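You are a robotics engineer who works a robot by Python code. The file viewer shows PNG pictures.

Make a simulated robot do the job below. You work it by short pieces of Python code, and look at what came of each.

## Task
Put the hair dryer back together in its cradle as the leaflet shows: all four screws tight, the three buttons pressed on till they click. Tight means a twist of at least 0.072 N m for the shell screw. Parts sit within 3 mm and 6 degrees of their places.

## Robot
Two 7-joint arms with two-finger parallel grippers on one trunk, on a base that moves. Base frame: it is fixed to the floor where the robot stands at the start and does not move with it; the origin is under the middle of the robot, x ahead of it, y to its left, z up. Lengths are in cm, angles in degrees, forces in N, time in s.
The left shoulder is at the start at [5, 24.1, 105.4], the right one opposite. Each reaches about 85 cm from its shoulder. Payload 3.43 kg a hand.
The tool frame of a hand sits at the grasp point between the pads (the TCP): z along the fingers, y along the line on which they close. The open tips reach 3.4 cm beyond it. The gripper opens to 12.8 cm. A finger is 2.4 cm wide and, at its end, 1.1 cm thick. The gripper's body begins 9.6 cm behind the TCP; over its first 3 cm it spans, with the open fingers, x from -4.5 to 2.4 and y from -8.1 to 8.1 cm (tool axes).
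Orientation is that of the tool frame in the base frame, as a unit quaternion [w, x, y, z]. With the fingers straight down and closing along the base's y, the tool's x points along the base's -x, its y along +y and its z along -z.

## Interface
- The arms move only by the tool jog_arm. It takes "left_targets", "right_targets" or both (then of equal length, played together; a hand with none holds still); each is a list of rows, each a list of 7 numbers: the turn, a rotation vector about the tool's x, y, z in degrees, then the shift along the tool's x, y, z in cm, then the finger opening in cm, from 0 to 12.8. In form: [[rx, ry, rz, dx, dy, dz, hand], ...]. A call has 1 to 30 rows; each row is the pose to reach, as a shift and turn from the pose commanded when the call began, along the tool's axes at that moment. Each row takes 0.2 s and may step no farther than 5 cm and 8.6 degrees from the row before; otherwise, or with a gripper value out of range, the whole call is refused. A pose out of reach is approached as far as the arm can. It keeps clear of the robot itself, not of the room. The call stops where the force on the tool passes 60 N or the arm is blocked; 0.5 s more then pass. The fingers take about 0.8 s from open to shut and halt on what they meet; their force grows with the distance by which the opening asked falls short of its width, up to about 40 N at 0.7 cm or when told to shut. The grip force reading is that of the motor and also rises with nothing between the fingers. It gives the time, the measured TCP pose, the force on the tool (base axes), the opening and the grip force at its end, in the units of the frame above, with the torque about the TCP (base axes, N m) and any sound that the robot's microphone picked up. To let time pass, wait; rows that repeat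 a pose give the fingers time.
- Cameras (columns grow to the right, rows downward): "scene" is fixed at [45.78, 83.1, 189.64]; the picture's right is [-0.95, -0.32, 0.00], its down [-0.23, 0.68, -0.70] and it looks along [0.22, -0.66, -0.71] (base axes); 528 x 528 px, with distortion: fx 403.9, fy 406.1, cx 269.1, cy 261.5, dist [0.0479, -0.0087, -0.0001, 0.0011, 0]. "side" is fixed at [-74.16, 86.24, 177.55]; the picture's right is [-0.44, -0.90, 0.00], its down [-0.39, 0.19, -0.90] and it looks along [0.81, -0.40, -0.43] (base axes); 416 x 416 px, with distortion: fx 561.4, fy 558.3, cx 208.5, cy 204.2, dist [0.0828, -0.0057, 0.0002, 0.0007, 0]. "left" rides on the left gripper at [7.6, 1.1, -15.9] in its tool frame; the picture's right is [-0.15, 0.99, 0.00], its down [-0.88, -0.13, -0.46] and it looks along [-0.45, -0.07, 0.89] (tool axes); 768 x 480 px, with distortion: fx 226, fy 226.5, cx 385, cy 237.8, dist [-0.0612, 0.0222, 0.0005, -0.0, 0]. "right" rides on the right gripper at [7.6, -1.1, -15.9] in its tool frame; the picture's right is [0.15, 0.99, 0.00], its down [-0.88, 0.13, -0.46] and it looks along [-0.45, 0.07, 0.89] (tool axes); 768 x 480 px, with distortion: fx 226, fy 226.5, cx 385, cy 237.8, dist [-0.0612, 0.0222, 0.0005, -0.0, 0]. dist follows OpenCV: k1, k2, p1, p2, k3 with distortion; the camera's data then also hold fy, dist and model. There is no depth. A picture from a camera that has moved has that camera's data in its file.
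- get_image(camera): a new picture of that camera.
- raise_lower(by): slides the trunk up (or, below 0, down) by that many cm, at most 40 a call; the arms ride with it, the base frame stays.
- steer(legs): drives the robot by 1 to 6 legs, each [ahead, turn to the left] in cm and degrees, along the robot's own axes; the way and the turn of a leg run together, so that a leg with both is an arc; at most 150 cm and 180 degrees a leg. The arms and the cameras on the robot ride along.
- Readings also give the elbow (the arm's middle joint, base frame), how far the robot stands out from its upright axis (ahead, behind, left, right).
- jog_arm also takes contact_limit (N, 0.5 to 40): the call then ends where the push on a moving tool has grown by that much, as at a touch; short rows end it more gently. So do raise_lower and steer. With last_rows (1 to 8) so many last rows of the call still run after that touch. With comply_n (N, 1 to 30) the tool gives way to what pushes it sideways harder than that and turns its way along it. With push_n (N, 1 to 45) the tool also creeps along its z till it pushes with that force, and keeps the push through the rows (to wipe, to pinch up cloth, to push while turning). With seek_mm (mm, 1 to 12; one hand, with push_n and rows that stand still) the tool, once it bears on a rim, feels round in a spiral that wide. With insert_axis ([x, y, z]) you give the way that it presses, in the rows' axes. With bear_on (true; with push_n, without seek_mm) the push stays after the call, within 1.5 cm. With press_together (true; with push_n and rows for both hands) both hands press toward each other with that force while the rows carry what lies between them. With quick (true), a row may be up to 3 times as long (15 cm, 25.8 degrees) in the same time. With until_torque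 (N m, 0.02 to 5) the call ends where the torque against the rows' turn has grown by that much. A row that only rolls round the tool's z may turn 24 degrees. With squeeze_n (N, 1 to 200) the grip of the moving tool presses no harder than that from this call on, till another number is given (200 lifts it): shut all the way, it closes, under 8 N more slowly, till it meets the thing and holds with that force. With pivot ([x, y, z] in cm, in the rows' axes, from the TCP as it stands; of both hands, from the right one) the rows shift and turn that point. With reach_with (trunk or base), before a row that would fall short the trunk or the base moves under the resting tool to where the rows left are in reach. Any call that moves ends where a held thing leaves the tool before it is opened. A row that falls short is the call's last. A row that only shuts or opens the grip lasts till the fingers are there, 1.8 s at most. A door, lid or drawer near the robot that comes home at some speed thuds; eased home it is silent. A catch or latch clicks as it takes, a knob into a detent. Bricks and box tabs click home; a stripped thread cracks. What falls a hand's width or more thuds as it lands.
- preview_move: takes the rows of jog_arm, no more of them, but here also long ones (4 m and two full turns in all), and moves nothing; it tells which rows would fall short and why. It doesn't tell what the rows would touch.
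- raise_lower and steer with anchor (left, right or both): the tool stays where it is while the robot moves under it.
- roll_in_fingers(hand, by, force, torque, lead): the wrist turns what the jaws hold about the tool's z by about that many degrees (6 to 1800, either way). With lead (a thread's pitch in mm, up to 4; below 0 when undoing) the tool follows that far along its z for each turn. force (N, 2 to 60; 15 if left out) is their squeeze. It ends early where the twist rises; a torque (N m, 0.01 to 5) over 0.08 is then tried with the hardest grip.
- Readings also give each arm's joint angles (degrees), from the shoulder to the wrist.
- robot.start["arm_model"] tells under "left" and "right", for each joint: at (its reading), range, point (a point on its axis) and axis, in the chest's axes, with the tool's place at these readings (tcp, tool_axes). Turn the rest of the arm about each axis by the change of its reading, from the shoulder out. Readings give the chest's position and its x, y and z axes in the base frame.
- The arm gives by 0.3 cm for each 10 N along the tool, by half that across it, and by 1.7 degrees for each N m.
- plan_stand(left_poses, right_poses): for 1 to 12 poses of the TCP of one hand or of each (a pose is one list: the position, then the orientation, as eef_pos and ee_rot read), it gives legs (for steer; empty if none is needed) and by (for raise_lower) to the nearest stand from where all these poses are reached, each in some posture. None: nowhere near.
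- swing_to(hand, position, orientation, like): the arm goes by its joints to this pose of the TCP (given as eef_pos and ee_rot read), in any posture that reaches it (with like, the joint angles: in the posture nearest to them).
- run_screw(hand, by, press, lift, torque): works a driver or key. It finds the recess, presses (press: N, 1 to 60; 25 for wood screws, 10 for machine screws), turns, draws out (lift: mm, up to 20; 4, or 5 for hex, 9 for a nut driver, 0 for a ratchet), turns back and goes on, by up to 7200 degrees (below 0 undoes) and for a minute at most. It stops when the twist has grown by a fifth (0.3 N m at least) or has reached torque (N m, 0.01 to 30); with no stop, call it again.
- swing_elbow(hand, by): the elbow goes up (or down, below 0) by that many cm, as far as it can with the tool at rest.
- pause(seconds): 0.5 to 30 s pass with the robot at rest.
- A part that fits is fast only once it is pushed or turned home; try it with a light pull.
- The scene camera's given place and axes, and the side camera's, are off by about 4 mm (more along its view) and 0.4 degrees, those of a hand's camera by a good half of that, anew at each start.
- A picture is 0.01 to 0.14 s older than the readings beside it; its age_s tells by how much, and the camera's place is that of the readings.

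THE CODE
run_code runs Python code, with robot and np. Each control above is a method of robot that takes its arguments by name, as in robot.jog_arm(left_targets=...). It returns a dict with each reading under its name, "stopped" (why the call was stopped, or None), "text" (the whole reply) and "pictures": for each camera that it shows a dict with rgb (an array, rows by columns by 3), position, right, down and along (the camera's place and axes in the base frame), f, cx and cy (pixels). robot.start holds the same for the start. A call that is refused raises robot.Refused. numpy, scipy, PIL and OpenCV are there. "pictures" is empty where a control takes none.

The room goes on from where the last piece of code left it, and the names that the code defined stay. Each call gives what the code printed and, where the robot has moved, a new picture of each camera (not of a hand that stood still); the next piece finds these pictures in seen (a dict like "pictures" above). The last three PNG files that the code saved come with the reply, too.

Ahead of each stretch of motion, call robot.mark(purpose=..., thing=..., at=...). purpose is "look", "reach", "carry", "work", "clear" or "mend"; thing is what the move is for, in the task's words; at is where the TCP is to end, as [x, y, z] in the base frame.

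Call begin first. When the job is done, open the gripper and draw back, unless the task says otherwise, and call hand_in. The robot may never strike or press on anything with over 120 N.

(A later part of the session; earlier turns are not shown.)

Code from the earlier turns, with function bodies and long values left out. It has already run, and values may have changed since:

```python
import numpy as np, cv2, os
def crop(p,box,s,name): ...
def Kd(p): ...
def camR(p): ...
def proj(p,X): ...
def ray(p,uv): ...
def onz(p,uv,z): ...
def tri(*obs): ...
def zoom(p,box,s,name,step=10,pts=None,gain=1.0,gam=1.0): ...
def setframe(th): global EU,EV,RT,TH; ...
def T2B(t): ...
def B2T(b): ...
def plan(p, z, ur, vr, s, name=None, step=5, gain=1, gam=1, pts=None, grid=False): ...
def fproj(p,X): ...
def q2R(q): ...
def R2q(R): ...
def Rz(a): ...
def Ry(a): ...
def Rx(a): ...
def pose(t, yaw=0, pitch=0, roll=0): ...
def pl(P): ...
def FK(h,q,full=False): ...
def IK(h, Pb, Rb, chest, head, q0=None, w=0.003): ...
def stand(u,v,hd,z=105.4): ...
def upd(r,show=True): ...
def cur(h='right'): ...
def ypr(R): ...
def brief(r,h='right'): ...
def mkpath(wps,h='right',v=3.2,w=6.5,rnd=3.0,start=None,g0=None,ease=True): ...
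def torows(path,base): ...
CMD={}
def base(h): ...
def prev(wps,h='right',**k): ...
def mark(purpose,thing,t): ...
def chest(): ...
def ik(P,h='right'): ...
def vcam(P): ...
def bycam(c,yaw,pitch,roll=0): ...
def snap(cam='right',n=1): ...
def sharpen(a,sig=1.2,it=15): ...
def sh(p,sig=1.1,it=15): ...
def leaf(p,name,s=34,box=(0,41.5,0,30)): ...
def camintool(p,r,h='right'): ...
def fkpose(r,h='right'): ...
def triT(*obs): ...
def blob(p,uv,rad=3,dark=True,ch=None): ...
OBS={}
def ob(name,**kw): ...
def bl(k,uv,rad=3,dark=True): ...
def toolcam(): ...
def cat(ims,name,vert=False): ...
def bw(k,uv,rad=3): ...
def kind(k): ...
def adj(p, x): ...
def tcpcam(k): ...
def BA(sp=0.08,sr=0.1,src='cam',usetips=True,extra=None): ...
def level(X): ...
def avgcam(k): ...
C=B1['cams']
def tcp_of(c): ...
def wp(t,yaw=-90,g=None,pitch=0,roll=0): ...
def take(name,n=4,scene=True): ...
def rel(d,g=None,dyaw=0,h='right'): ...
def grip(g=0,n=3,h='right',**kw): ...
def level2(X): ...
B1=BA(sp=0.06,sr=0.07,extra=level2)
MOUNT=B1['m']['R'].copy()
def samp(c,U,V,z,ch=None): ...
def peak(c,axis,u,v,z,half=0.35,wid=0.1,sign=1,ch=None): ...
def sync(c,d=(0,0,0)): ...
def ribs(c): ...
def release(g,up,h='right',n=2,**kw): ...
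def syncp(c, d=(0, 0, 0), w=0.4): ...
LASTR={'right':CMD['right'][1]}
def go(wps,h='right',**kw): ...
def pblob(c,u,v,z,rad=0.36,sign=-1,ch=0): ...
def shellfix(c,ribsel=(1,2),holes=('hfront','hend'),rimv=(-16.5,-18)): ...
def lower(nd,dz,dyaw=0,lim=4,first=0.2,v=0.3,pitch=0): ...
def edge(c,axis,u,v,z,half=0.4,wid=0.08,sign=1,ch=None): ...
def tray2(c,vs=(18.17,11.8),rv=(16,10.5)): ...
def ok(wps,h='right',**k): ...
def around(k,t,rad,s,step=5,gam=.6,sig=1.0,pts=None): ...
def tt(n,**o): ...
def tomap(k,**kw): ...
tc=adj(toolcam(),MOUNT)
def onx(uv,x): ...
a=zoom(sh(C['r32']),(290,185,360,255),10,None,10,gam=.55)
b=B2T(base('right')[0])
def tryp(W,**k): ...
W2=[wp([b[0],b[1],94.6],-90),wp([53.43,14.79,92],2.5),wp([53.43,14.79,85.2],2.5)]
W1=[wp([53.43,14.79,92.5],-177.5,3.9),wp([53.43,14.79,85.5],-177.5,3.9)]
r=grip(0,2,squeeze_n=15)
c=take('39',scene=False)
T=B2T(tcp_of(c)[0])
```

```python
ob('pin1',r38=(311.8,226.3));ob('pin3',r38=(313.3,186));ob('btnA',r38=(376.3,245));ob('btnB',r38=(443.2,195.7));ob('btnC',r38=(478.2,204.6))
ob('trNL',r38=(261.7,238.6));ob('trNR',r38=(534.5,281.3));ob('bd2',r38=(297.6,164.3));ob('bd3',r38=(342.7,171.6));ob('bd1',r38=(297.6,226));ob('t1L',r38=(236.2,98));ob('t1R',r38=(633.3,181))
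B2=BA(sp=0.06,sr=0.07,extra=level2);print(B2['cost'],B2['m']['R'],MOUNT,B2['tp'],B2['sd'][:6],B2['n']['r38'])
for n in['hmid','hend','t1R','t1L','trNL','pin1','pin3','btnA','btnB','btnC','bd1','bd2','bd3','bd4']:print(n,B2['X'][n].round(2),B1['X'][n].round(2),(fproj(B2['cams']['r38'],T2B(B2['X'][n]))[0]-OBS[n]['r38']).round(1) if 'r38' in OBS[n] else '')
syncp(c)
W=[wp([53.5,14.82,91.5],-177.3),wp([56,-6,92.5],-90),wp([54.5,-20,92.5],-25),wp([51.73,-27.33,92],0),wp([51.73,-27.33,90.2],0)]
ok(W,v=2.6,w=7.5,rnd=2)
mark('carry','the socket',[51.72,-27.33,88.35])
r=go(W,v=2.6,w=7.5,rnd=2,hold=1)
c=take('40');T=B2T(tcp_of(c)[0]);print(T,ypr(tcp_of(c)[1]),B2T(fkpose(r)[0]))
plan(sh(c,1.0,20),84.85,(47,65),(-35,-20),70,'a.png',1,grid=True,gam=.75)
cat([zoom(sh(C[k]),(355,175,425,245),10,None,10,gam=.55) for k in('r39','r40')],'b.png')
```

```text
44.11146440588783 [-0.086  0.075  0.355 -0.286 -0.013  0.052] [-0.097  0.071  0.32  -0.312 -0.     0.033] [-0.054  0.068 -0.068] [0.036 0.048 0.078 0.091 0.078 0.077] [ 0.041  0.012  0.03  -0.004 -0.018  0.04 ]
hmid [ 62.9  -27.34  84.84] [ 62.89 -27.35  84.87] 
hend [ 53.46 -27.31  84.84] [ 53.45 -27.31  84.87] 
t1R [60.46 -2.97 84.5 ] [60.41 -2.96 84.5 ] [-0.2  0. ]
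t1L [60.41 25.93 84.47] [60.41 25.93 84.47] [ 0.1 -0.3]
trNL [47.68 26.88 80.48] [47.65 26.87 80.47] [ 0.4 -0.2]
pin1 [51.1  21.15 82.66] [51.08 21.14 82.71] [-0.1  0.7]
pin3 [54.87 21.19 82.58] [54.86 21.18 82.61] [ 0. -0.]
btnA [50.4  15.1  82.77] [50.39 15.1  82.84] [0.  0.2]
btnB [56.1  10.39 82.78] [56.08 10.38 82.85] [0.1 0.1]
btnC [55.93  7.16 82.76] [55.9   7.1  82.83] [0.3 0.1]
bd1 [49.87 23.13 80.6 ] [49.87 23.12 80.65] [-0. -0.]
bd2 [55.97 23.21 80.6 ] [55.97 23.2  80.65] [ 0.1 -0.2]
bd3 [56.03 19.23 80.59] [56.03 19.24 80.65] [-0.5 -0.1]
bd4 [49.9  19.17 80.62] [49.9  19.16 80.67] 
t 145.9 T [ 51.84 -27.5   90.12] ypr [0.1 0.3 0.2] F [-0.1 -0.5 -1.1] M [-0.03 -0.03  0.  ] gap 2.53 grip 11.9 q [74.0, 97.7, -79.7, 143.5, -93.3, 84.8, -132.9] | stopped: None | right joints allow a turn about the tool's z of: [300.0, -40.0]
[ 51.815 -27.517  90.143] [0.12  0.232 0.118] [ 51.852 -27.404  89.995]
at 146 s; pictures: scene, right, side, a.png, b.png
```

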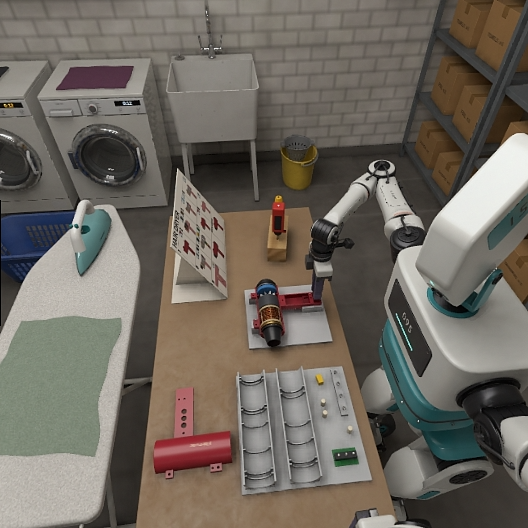

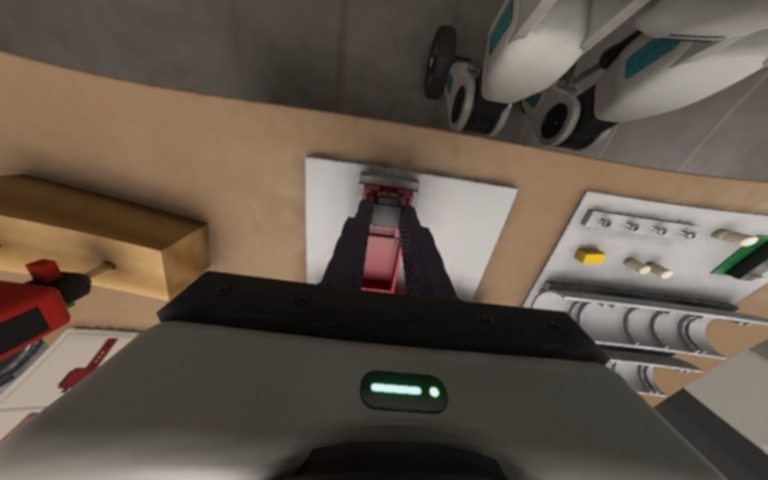

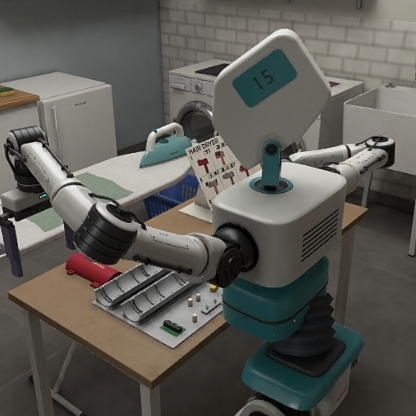

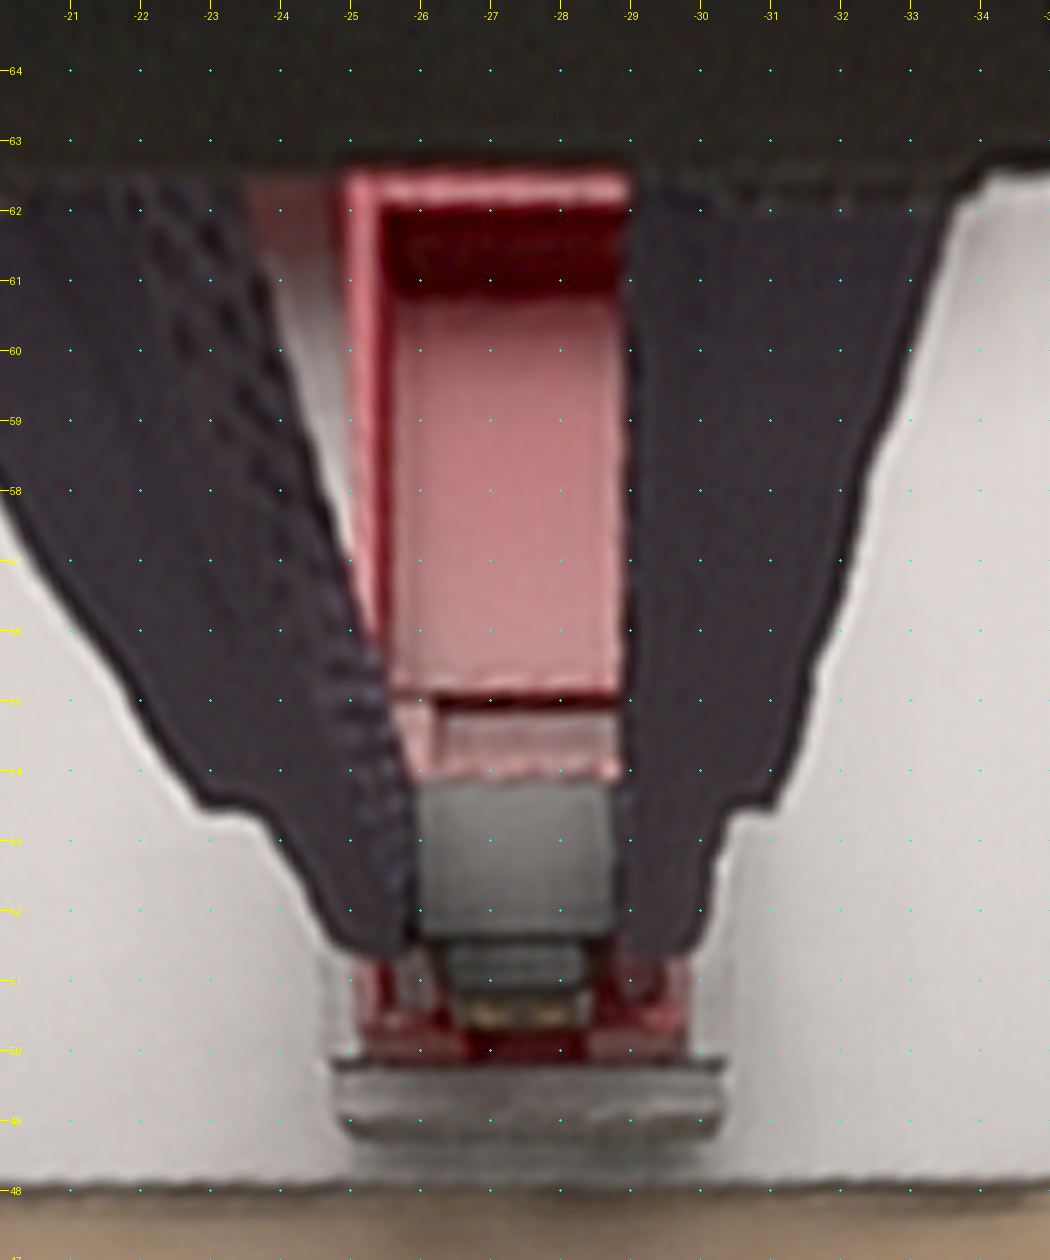

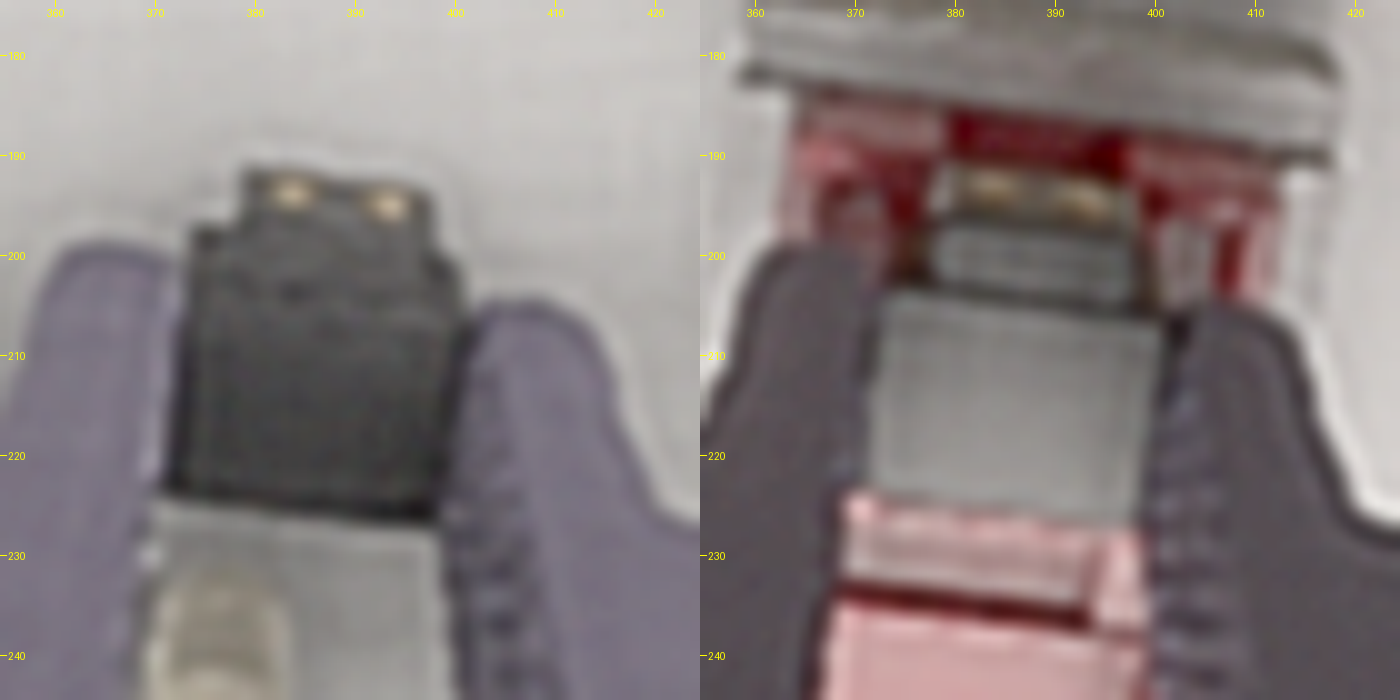

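```python
def hfix(c,us=(50.8,58,60,61.5)):
    print('left edge',[edge(c,'v',u,-24.98,84.85,sign=1,ch=1) for u in us],'right edge',[edge(c,'v',u,-29.72,84.85,sign=-1,ch=1) for u in us])
    print('boss far',[edge(c,'u',54.0,v,84.85,sign=-1,ch=0) for v in(-27,-28)],'pocket far',[edge(c,'u',62.03,v,84.85,sign=1,ch=0) for v in(-26.3,-28)],'plate near',[edge(c,'u',48.72,v,80.93,sign=1,ch=2) for v in(-16,-22,-34)],'plate L,R',edge(c,'v',52,-12.57,80.93,sign=-1,ch=2),edge(c,'v',52,-36.4,80.93,sign=1,ch=2))
for k in('r40','r33','r32','r11','r4','r5'):print(k);hfix(C[k])
plan(sh(c,1.0,20),84.85,(48,56),(-32,-23),140,'a.png',0.5,grid=True,gam=.75)
```

```text
r40
left edge [-25.057, -25.322, -25.323, -25.332] right edge [-29.876, -29.685, -29.96, -30.077]
boss far [54.244, 54.267] pocket far [62.03, 62.058] plate near [48.81, 48.826, 48.874] plate L,R -12.69 -36.548
r33
left edge [-24.965, -24.593, -24.924, -24.935] right edge [-29.701, -29.859, -29.705, -29.682]
boss far [54.099, 54.105] pocket far [62.123, 62.105] plate near [48.62, 48.941, 48.957] plate L,R -12.263 -36.421
r32
left edge [-25.082, -24.719, -25.042, -25.042] right edge [-29.782, -29.946, -29.778, -29.761]
boss far [54.043, 54.042] pocket far [62.017, 62.015] plate near [48.4, 48.886, 48.909] plate L,R -12.878 -36.49
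r11
left edge [-24.778, -25.322, -25.23, -24.853] right edge [-29.663, -29.658, -29.593, -29.618]
boss far [53.994, 53.975] pocket far [61.922, 62.128] plate near [48.752, 48.761, 48.787] plate L,R -12.673 -36.513
r4
left edge [-24.809, -25.269, -25.298, -25.324] right edge [-29.328, -29.443, -29.765, -29.422]
boss far [54.007, 54.014] pocket far [62.042, 62.043] plate near [48.591, nan, 48.336] plate L,R -12.467 -36.506
r5
left edge [-24.593, -25.261, -25.268, -25.284] right edge [-29.59, -29.601, -29.588, -29.539]
boss far [53.929, 54.055] pocket far [62.049, 61.99] plate near [48.77, 48.784, 48.664] plate L,R -12.6 -36.6
at 146 s; pictures: a.png
```

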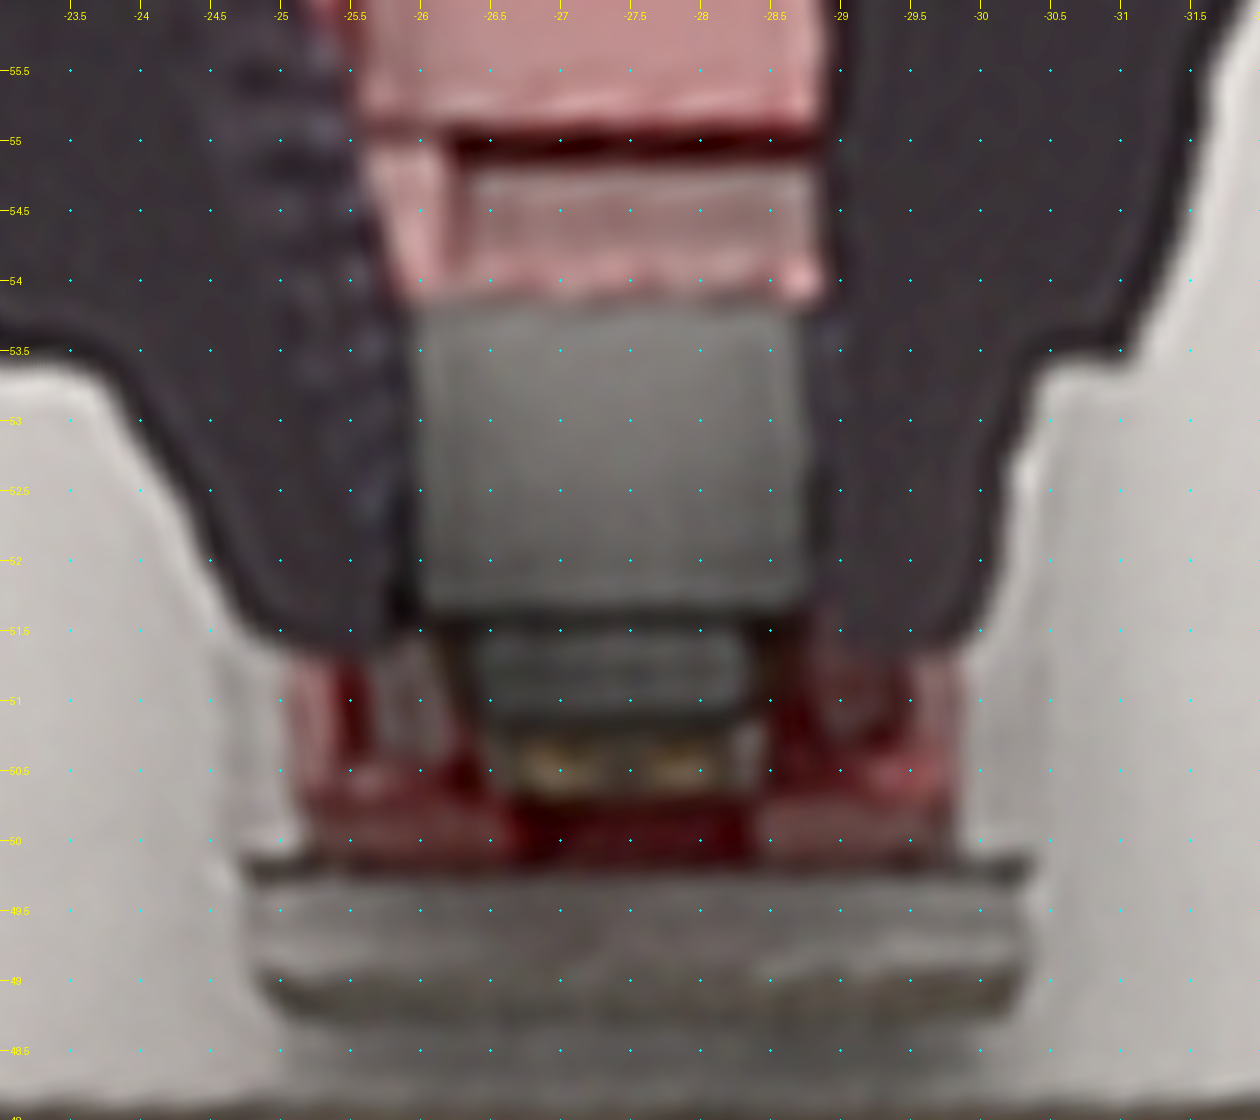

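```python
ok([rel([-0.07,0.04,-0.2]),rel([-0.07,0.04,-2.1])],v=0.3,rnd=0)
r=lower([-0.06,0.04],T[2]-87.95,lim=3,first=0.15)
c=take('41');T=B2T(tcp_of(c)[0]);print(T,ypr(tcp_of(c)[1]),B2T(fkpose(r)[0]))
plan(sh(c,1.0,20),84.85,(48,56),(-32,-23),140,'a.png',0.5,grid=True,gam=.75)
cat([zoom(sh(C[k]),(355,175,425,245),10,None,10,gam=.55) for k in('r40','r41')],'b.png')
```

```text
t 147.3 T [ 51.77 -27.38  89.31] ypr [ 0.1 -0.   0. ] F [-0.3 -0.6 -0.1] M [-0.01  0.   -0.02] gap 2.53 grip 12.0 q [72.9, 97.5, -80.5, 143.5, -94.8, 83.7, -132.6] | stopped: stopped in row 4 (right hand): the force on the tool changed by as much as was asked; the commanded pose now lies on the row's line, as far along as the tool got | right joints allow a turn about the tool's z of: [300.0, -40.0] / stopped in row 4 (right hand): the force on the tool changed by as much as was asked; the commanded pose now lies on the row's line, as far along as the tool got
[ 51.688 -27.329  89.386] [ 0.071  0.017 -0.04 ] [ 51.79  -27.366  89.302]
at 147 s; pictures: scene, right, side, a.png, b.png
```

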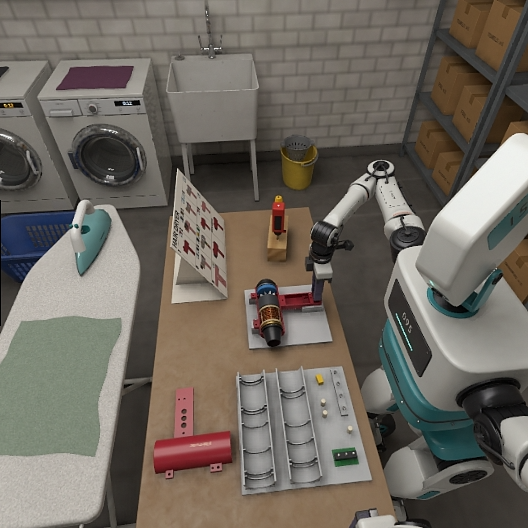

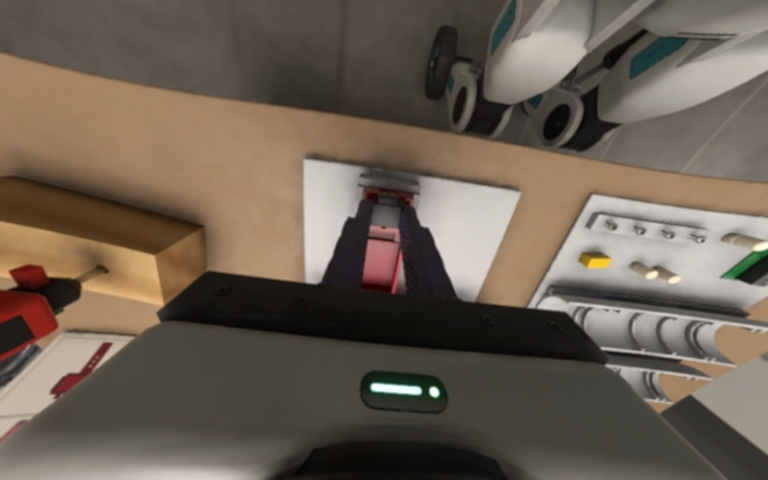

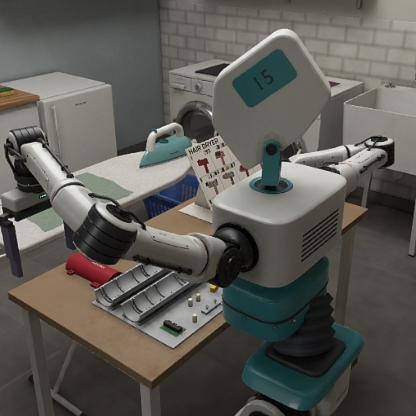

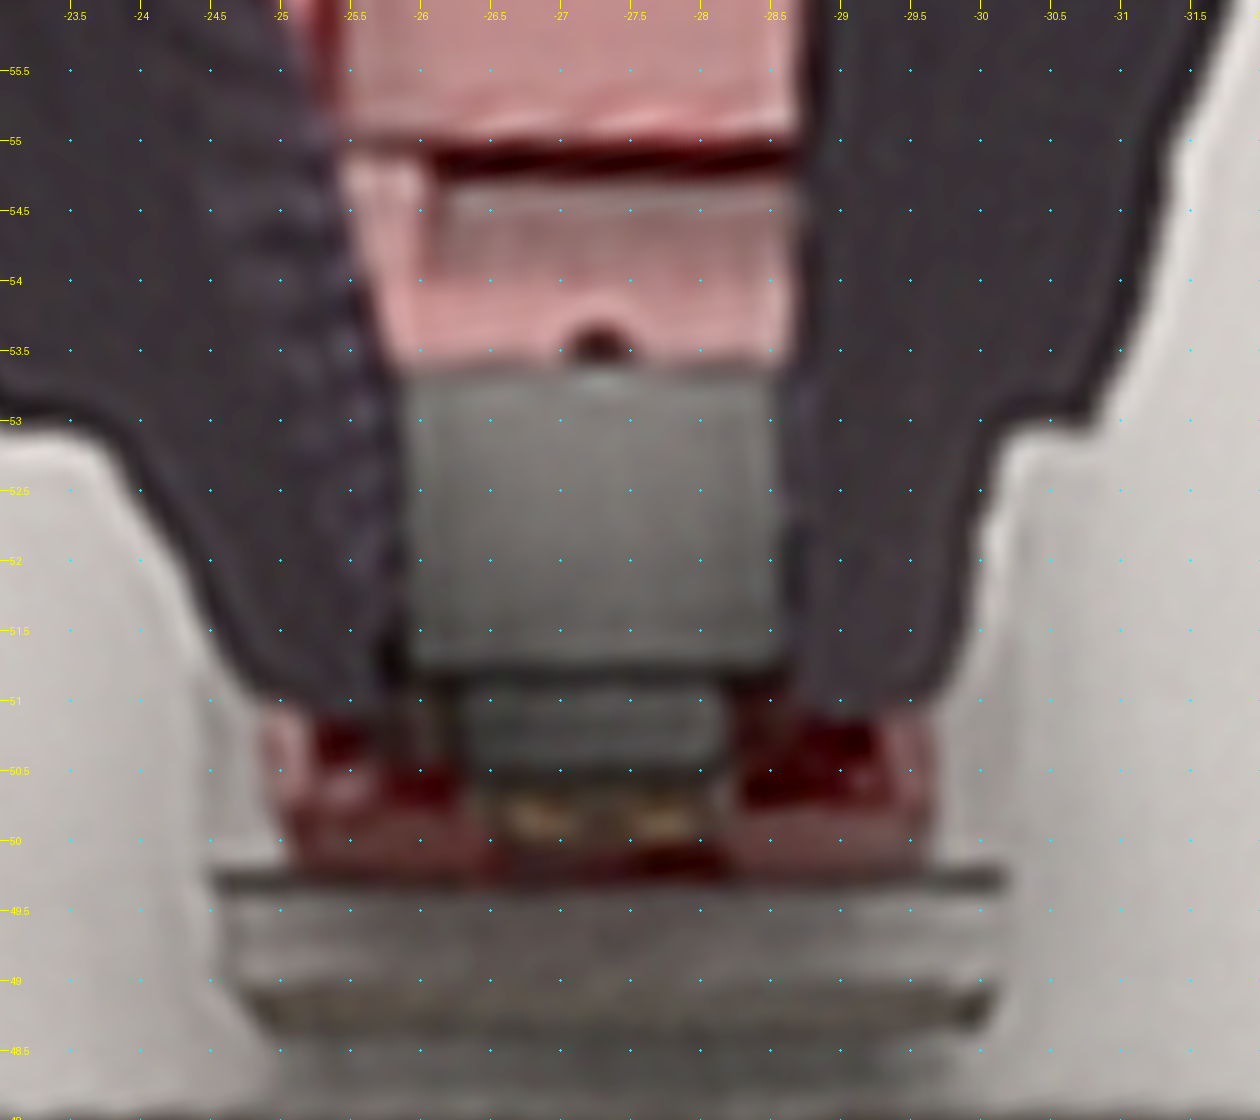

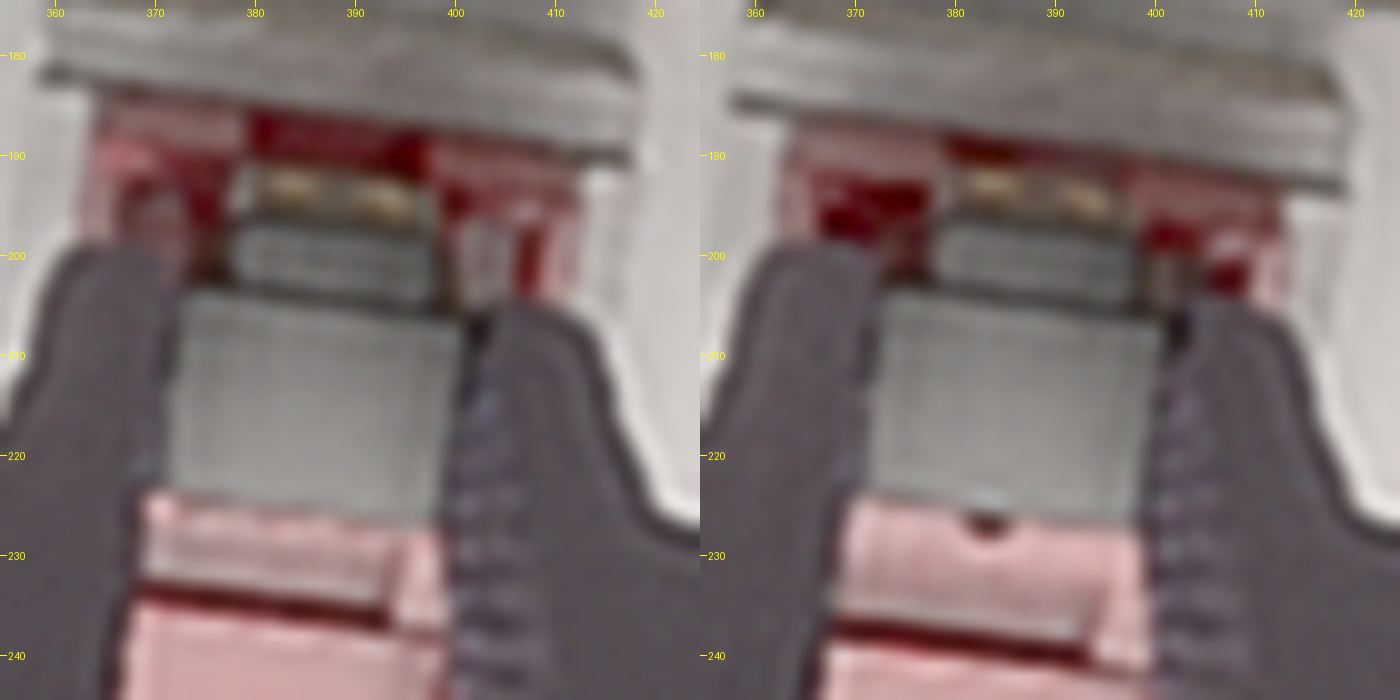

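```python
r=go([rel([-0.02,0.05,0.03]),rel([-0.02,0.05,-(T[2]-87.95)])],v=0.2,rnd=0,ease=False,contact_limit=5)
c=take('42');T=B2T(tcp_of(c)[0]);print(T,ypr(tcp_of(c)[1]),B2T(fkpose(r)[0]))
plan(sh(c,1.0,20),84.85,(48,56),(-32,-23),140,'a.png',0.5,grid=True,gam=.75)
cat([zoom(sh(C[k]),(355,175,425,245),10,None,10,gam=.55) for k in('r40','r42')],'b.png')
```

```text
t 149.6 T [ 51.63 -27.28  88.27] ypr [-0.   0.2 -0.2] F [ 0.8 -0.2  0.4] M [ 0.01 -0.02  0.  ] gap 2.53 grip 11.9 q [71.2, 97.1, -81.7, 143.6, -97.2, 82.0, -131.8] | stopped: stopped in row 8 (right hand): the force on the tool changed by as much as was asked; the commanded pose now lies on the row's line, as far along as the tool got | right joints allow a turn about the tool's z of: [300.0, -40.0] / stopped in row 8 (right hand): the force on the tool changed by as much as was asked; the commanded pose now lies on the row's line, as far along as the tool got
[ 51.597 -27.282  88.3  ] [ 0.026  0.144 -0.096] [ 51.669 -27.244  88.234]
at 150 s; pictures: scene, right, side, a.png, b.png
```

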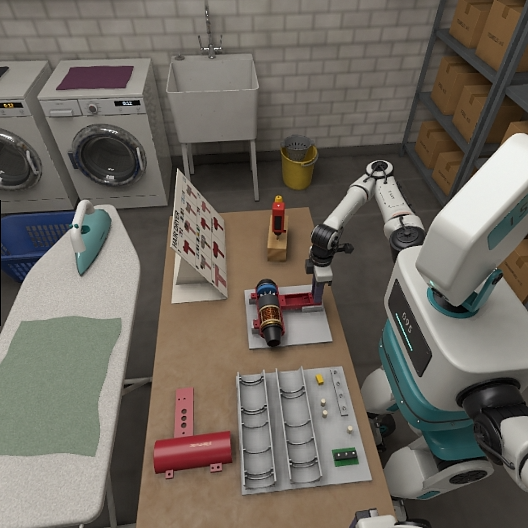

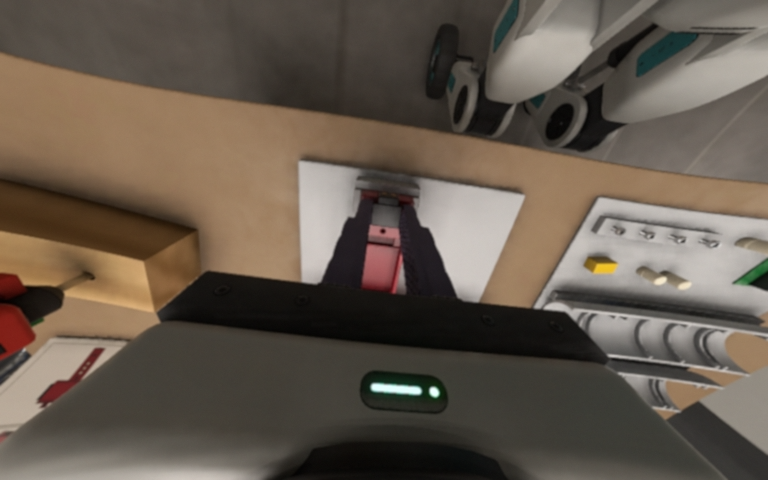

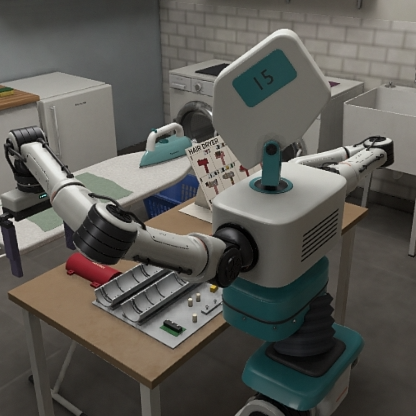

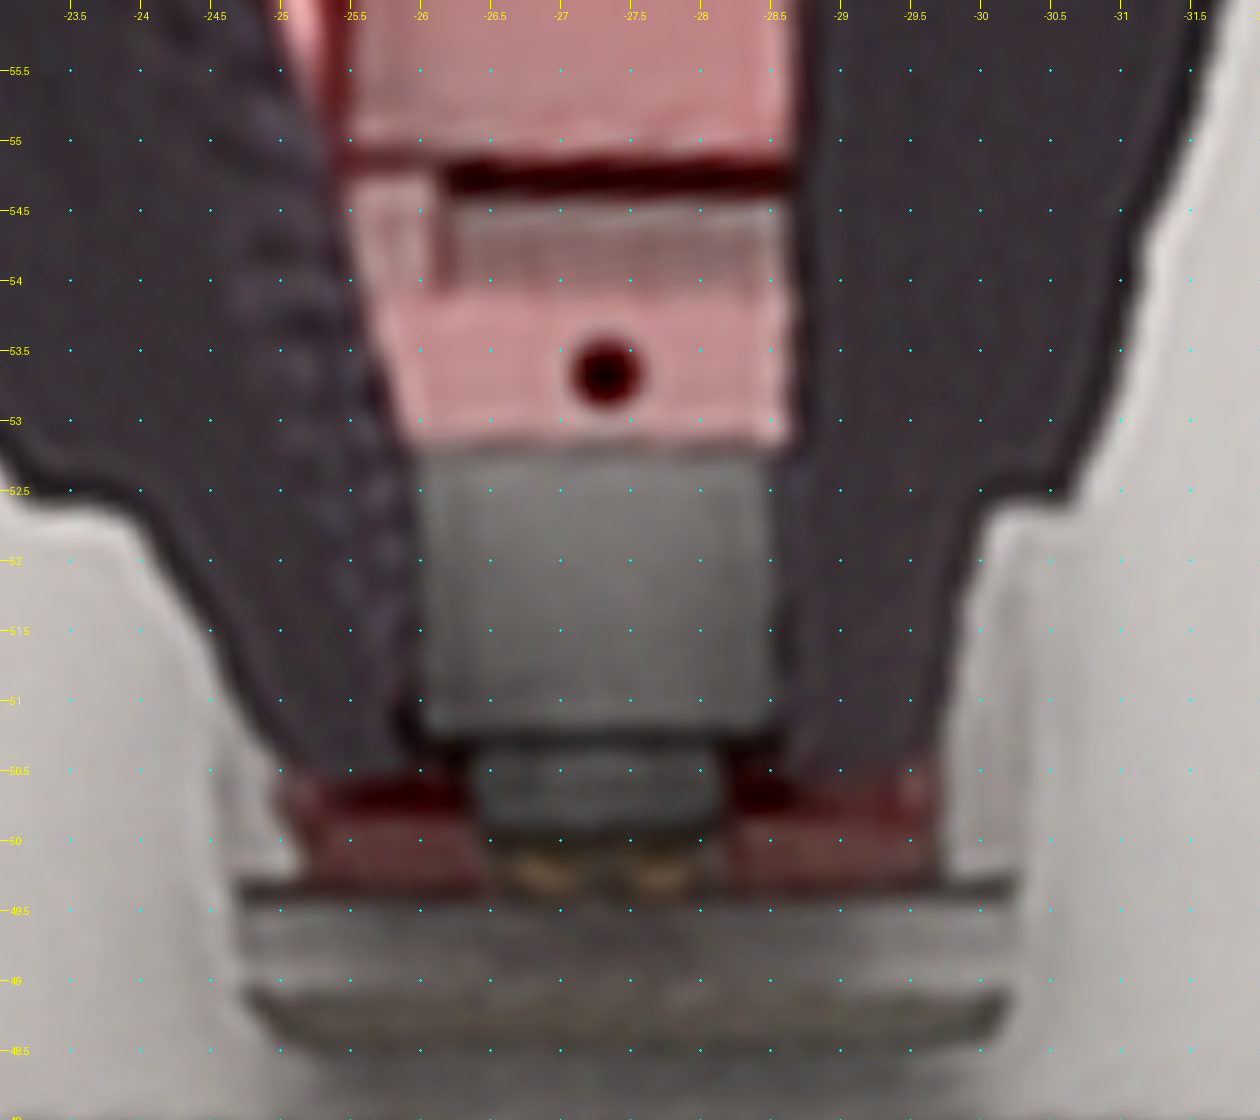

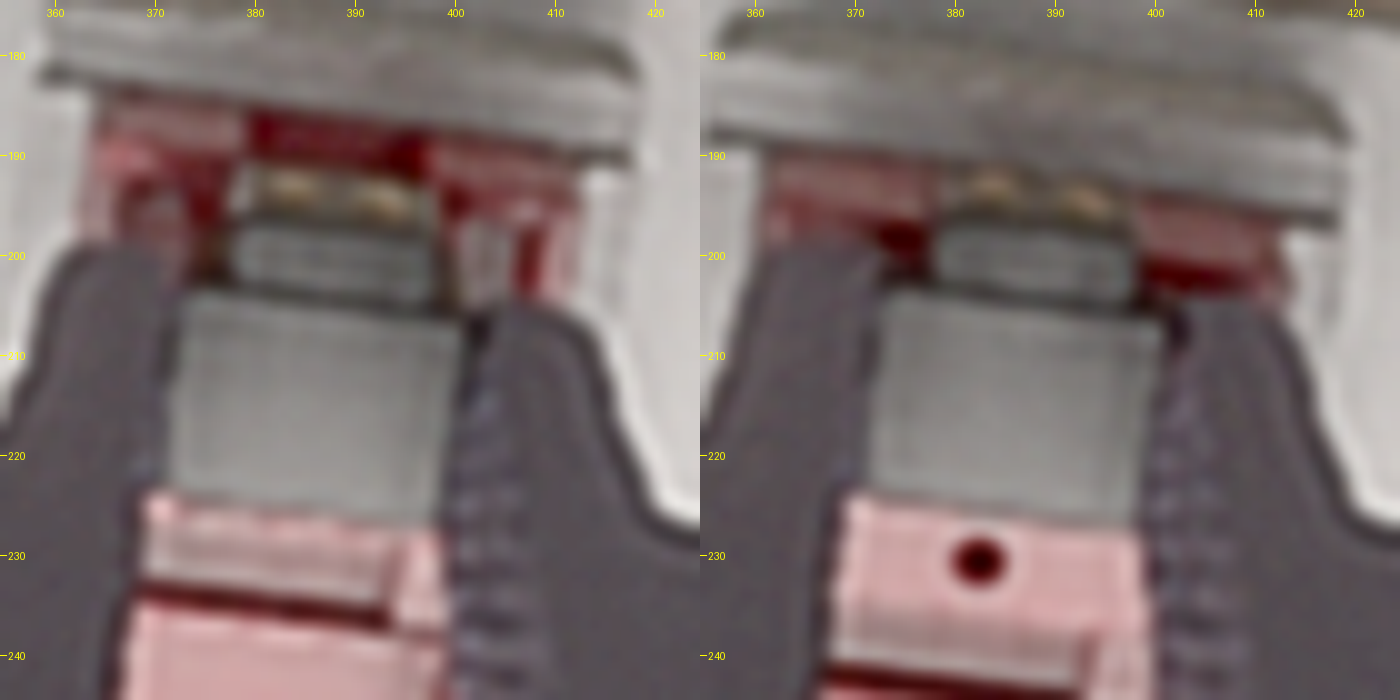

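```python
mark('clear','the socket',[51.65,-27.3,88.35])
r=go([rel([0,0,0.05],3.2)],v=0.5,ease=False)
r=grip(3.2,1)
c=take('43');T=B2T(tcp_of(c)[0]);print(T,ypr(tcp_of(c)[1]),B2T(fkpose(r)[0]))
plan(sh(c,1.0,20),84.85,(48,56),(-32,-23),140,'a.png',0.5,grid=True,gam=.75)
```

```text
t 150.4 T [ 51.64 -27.29  88.29] ypr [-0.   0.2 -0.2] F [0.1 0.4 0.1] M [ 0.01  0.02 -0.02] gap 3.2 grip 0.0 q [71.3, 97.2, -81.6, 143.6, -97.1, 82.0, -131.9] | stopped: None | right joints allow a turn about the tool's z of: [300.0, -40.0]
t 150.7 T [ 51.64 -27.28  88.29] ypr [-0.   0.2 -0.2] F [-0.2 -0.5 -0.5] M [-0.    0.02 -0.02] gap 3.2 grip 0.1 q [71.2, 97.1, -81.7, 143.6, -97.1, 82.0, -131.9] | stopped: None | right joints allow a turn about the tool's z of: [300.0, -40.0]
[ 51.603 -27.315  88.347] [ 0.073  0.156 -0.131] [ 51.636 -27.216  88.244]
at 151 s; pictures: scene, right, side, a.png
```

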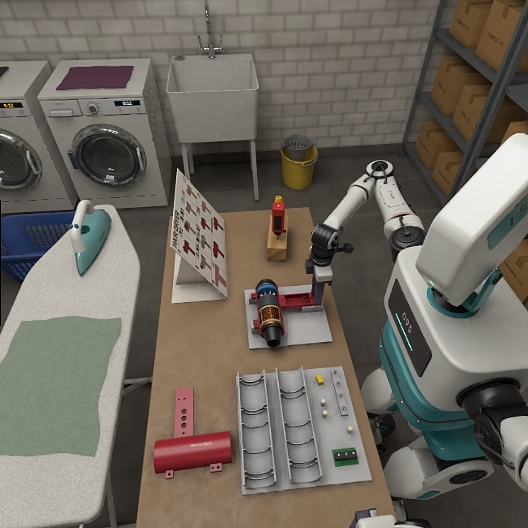

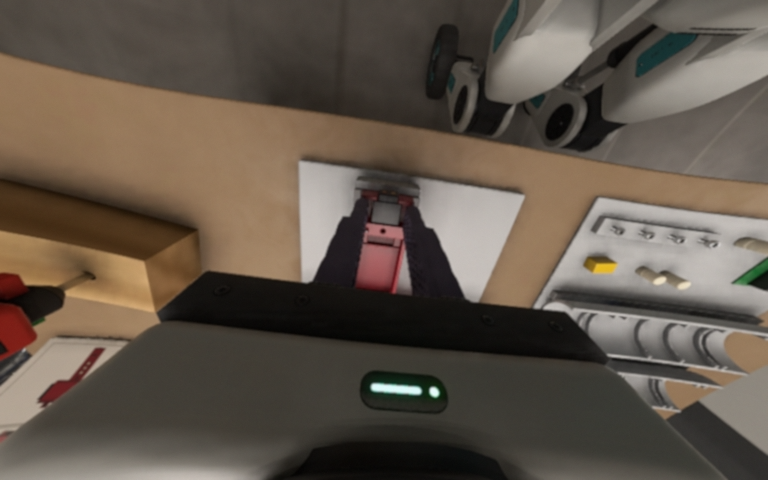

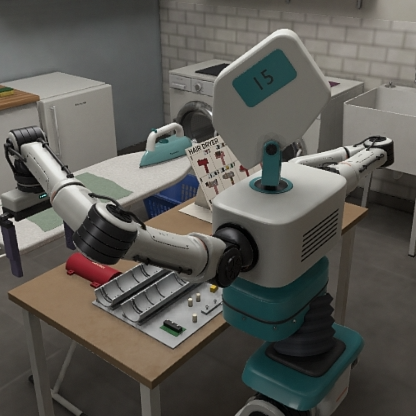

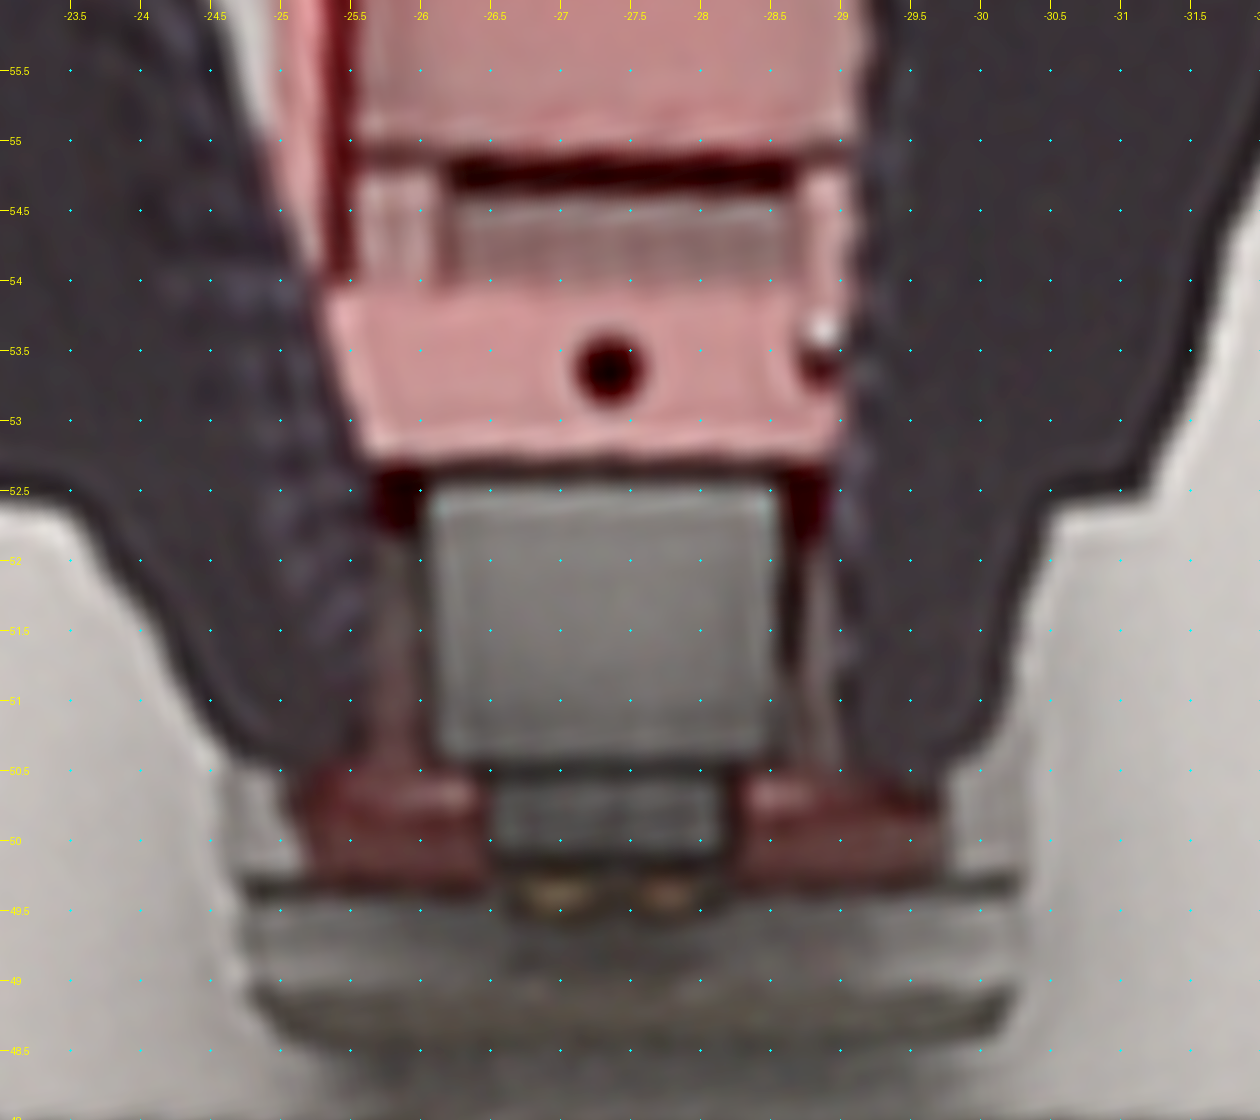

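```python
tt('cap top NL',r6=(306.3,227),r25=(194.7,226.5),r34=(177.5,162),r38=(529.3,228));tt('cap top FL',r6=(317,227),r25=(207,226.5),r34=(192,161.5),r38=(533.3,212.7))
tt('cap top NR',r6=(309.3,244.3),r25=(202.7,246.7),r34=(187.7,188.7),r38=(554.3,228));tt('cap top FR',r6=(319,244),r25=(214.7,246.7),r34=(201.5,188.3),r38=(560,214))
syncp(C['r43'],(0.03,0.02,-0.04))
b=B2T(base('right')[0])
cp=np.array([55.42,0.1])+0.3*np.array([np.cos(np.radians(8)),np.sin(np.radians(8))])
W=[wp([b[0]+0.5,b[1],92],0,3.9),wp([cp[0],cp[1],91],8,3.9),wp([cp[0],cp[1],85.3],8,3.9)]
ok(W,v=2.8,rnd=1.5)
mark('reach','the capacitor',[cp[0],cp[1],85.05])
r=go(W,v=2.8,rnd=1.5,hold=1)
c=take('44');T=B2T(tcp_of(c)[0]);print(T,ypr(tcp_of(c)[1]),B2T(fkpose(r)[0]))
plan(sh(c,1.0),82.05,(48,60),(-5,12),90,'a.png',1,grid=True,gam=.8)
```

```text
cap top NL [54.54  1.28 82.08] [[0.2, 0.3], [-0.4, 0.6], [0.1, -0.3], [-1.0, -0.2]]
cap top FL [56.01  1.54 82.1 ] [[0.1, 0.1], [-0.1, 0.3], [0.4, -0.5], [-0.1, 0.4]]
cap top NR [54.96 -1.24 82.14] [[0.2, -0.5], [0.1, 0.9], [0.4, -0.5], [0.1, 0.7]]
cap top FR [56.36 -1.04 82.11] [[0.3, -0.3], [-0.1, 0.7], [0.3, -0.4], [-0.2, 0.7]]
Traceback (most recent call last):
  File "code61", line 8, in <module>
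    ok(W,v=2.8,rnd=1.5)
    ~~^^^^^^^^^^^^^^^^^
  File "code44", line 10, in ok
    if 'every row is in reach' not in t: raise Exception(t)
                                         ^^^^^^^^^^^^^^^^^^
Exception: right hand would fall short: row 4, 5, 6, 7 (row 4: joint 4 at its end (1 is at the shoulder); short by 1.8 cm and 1.0 degrees; another posture of the arm reaches the last pose; with reach_with the robot looks for a place from which the rows are in reach)
at 151 s; pictures: scene, side
```

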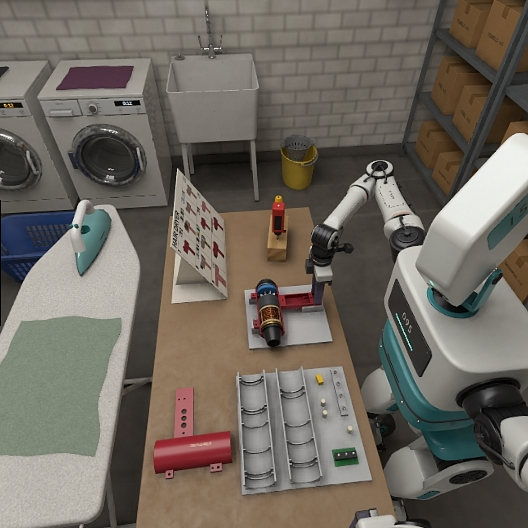

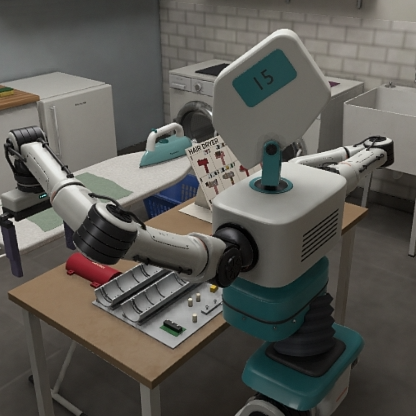

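```python
cp=np.array([55.47,0.13])+0.3*np.array([np.cos(np.radians(8.5)),np.sin(np.radians(8.5))])
W=[wp([b[0]+0.3,b[1],90.5],0,3.9),wp([55.8,-21,91.5],2,3.9),wp([cp[0],cp[1],91],8.5,3.9),wp([cp[0],cp[1],85.3],8.5,3.9)]
ok(W,v=2.8,rnd=1.5)
mark('reach','the capacitor',[cp[0],cp[1],85.05])
r=go(W,v=2.8,rnd=1.5,hold=1)
c=take('44');T=B2T(tcp_of(c)[0]);print(T,ypr(tcp_of(c)[1]),B2T(fkpose(r)[0]))
plan(sh(c,1.0),82.08,(48,60),(-5,12),90,'a.png',1,grid=True,gam=.8)
```

```text
t 154.3 T [55.87  0.14 85.37] ypr [ 8.2 -0.3  0.3] F [ 0.2  0.5 -0.6] M [-0.    0.02  0.01] gap 3.94 grip 0.1 q [73.3, 29.2, -87.8, 127.5, -104.9, 93.8, -89.7] | stopped: None | right joints allow a turn about the tool's z of: [270.0, -80.0]
[55.852  0.118 85.43 ] [ 8.261 -0.295  0.257] [55.887  0.137 85.388]
at 154 s; pictures: scene, right, side, a.png
```

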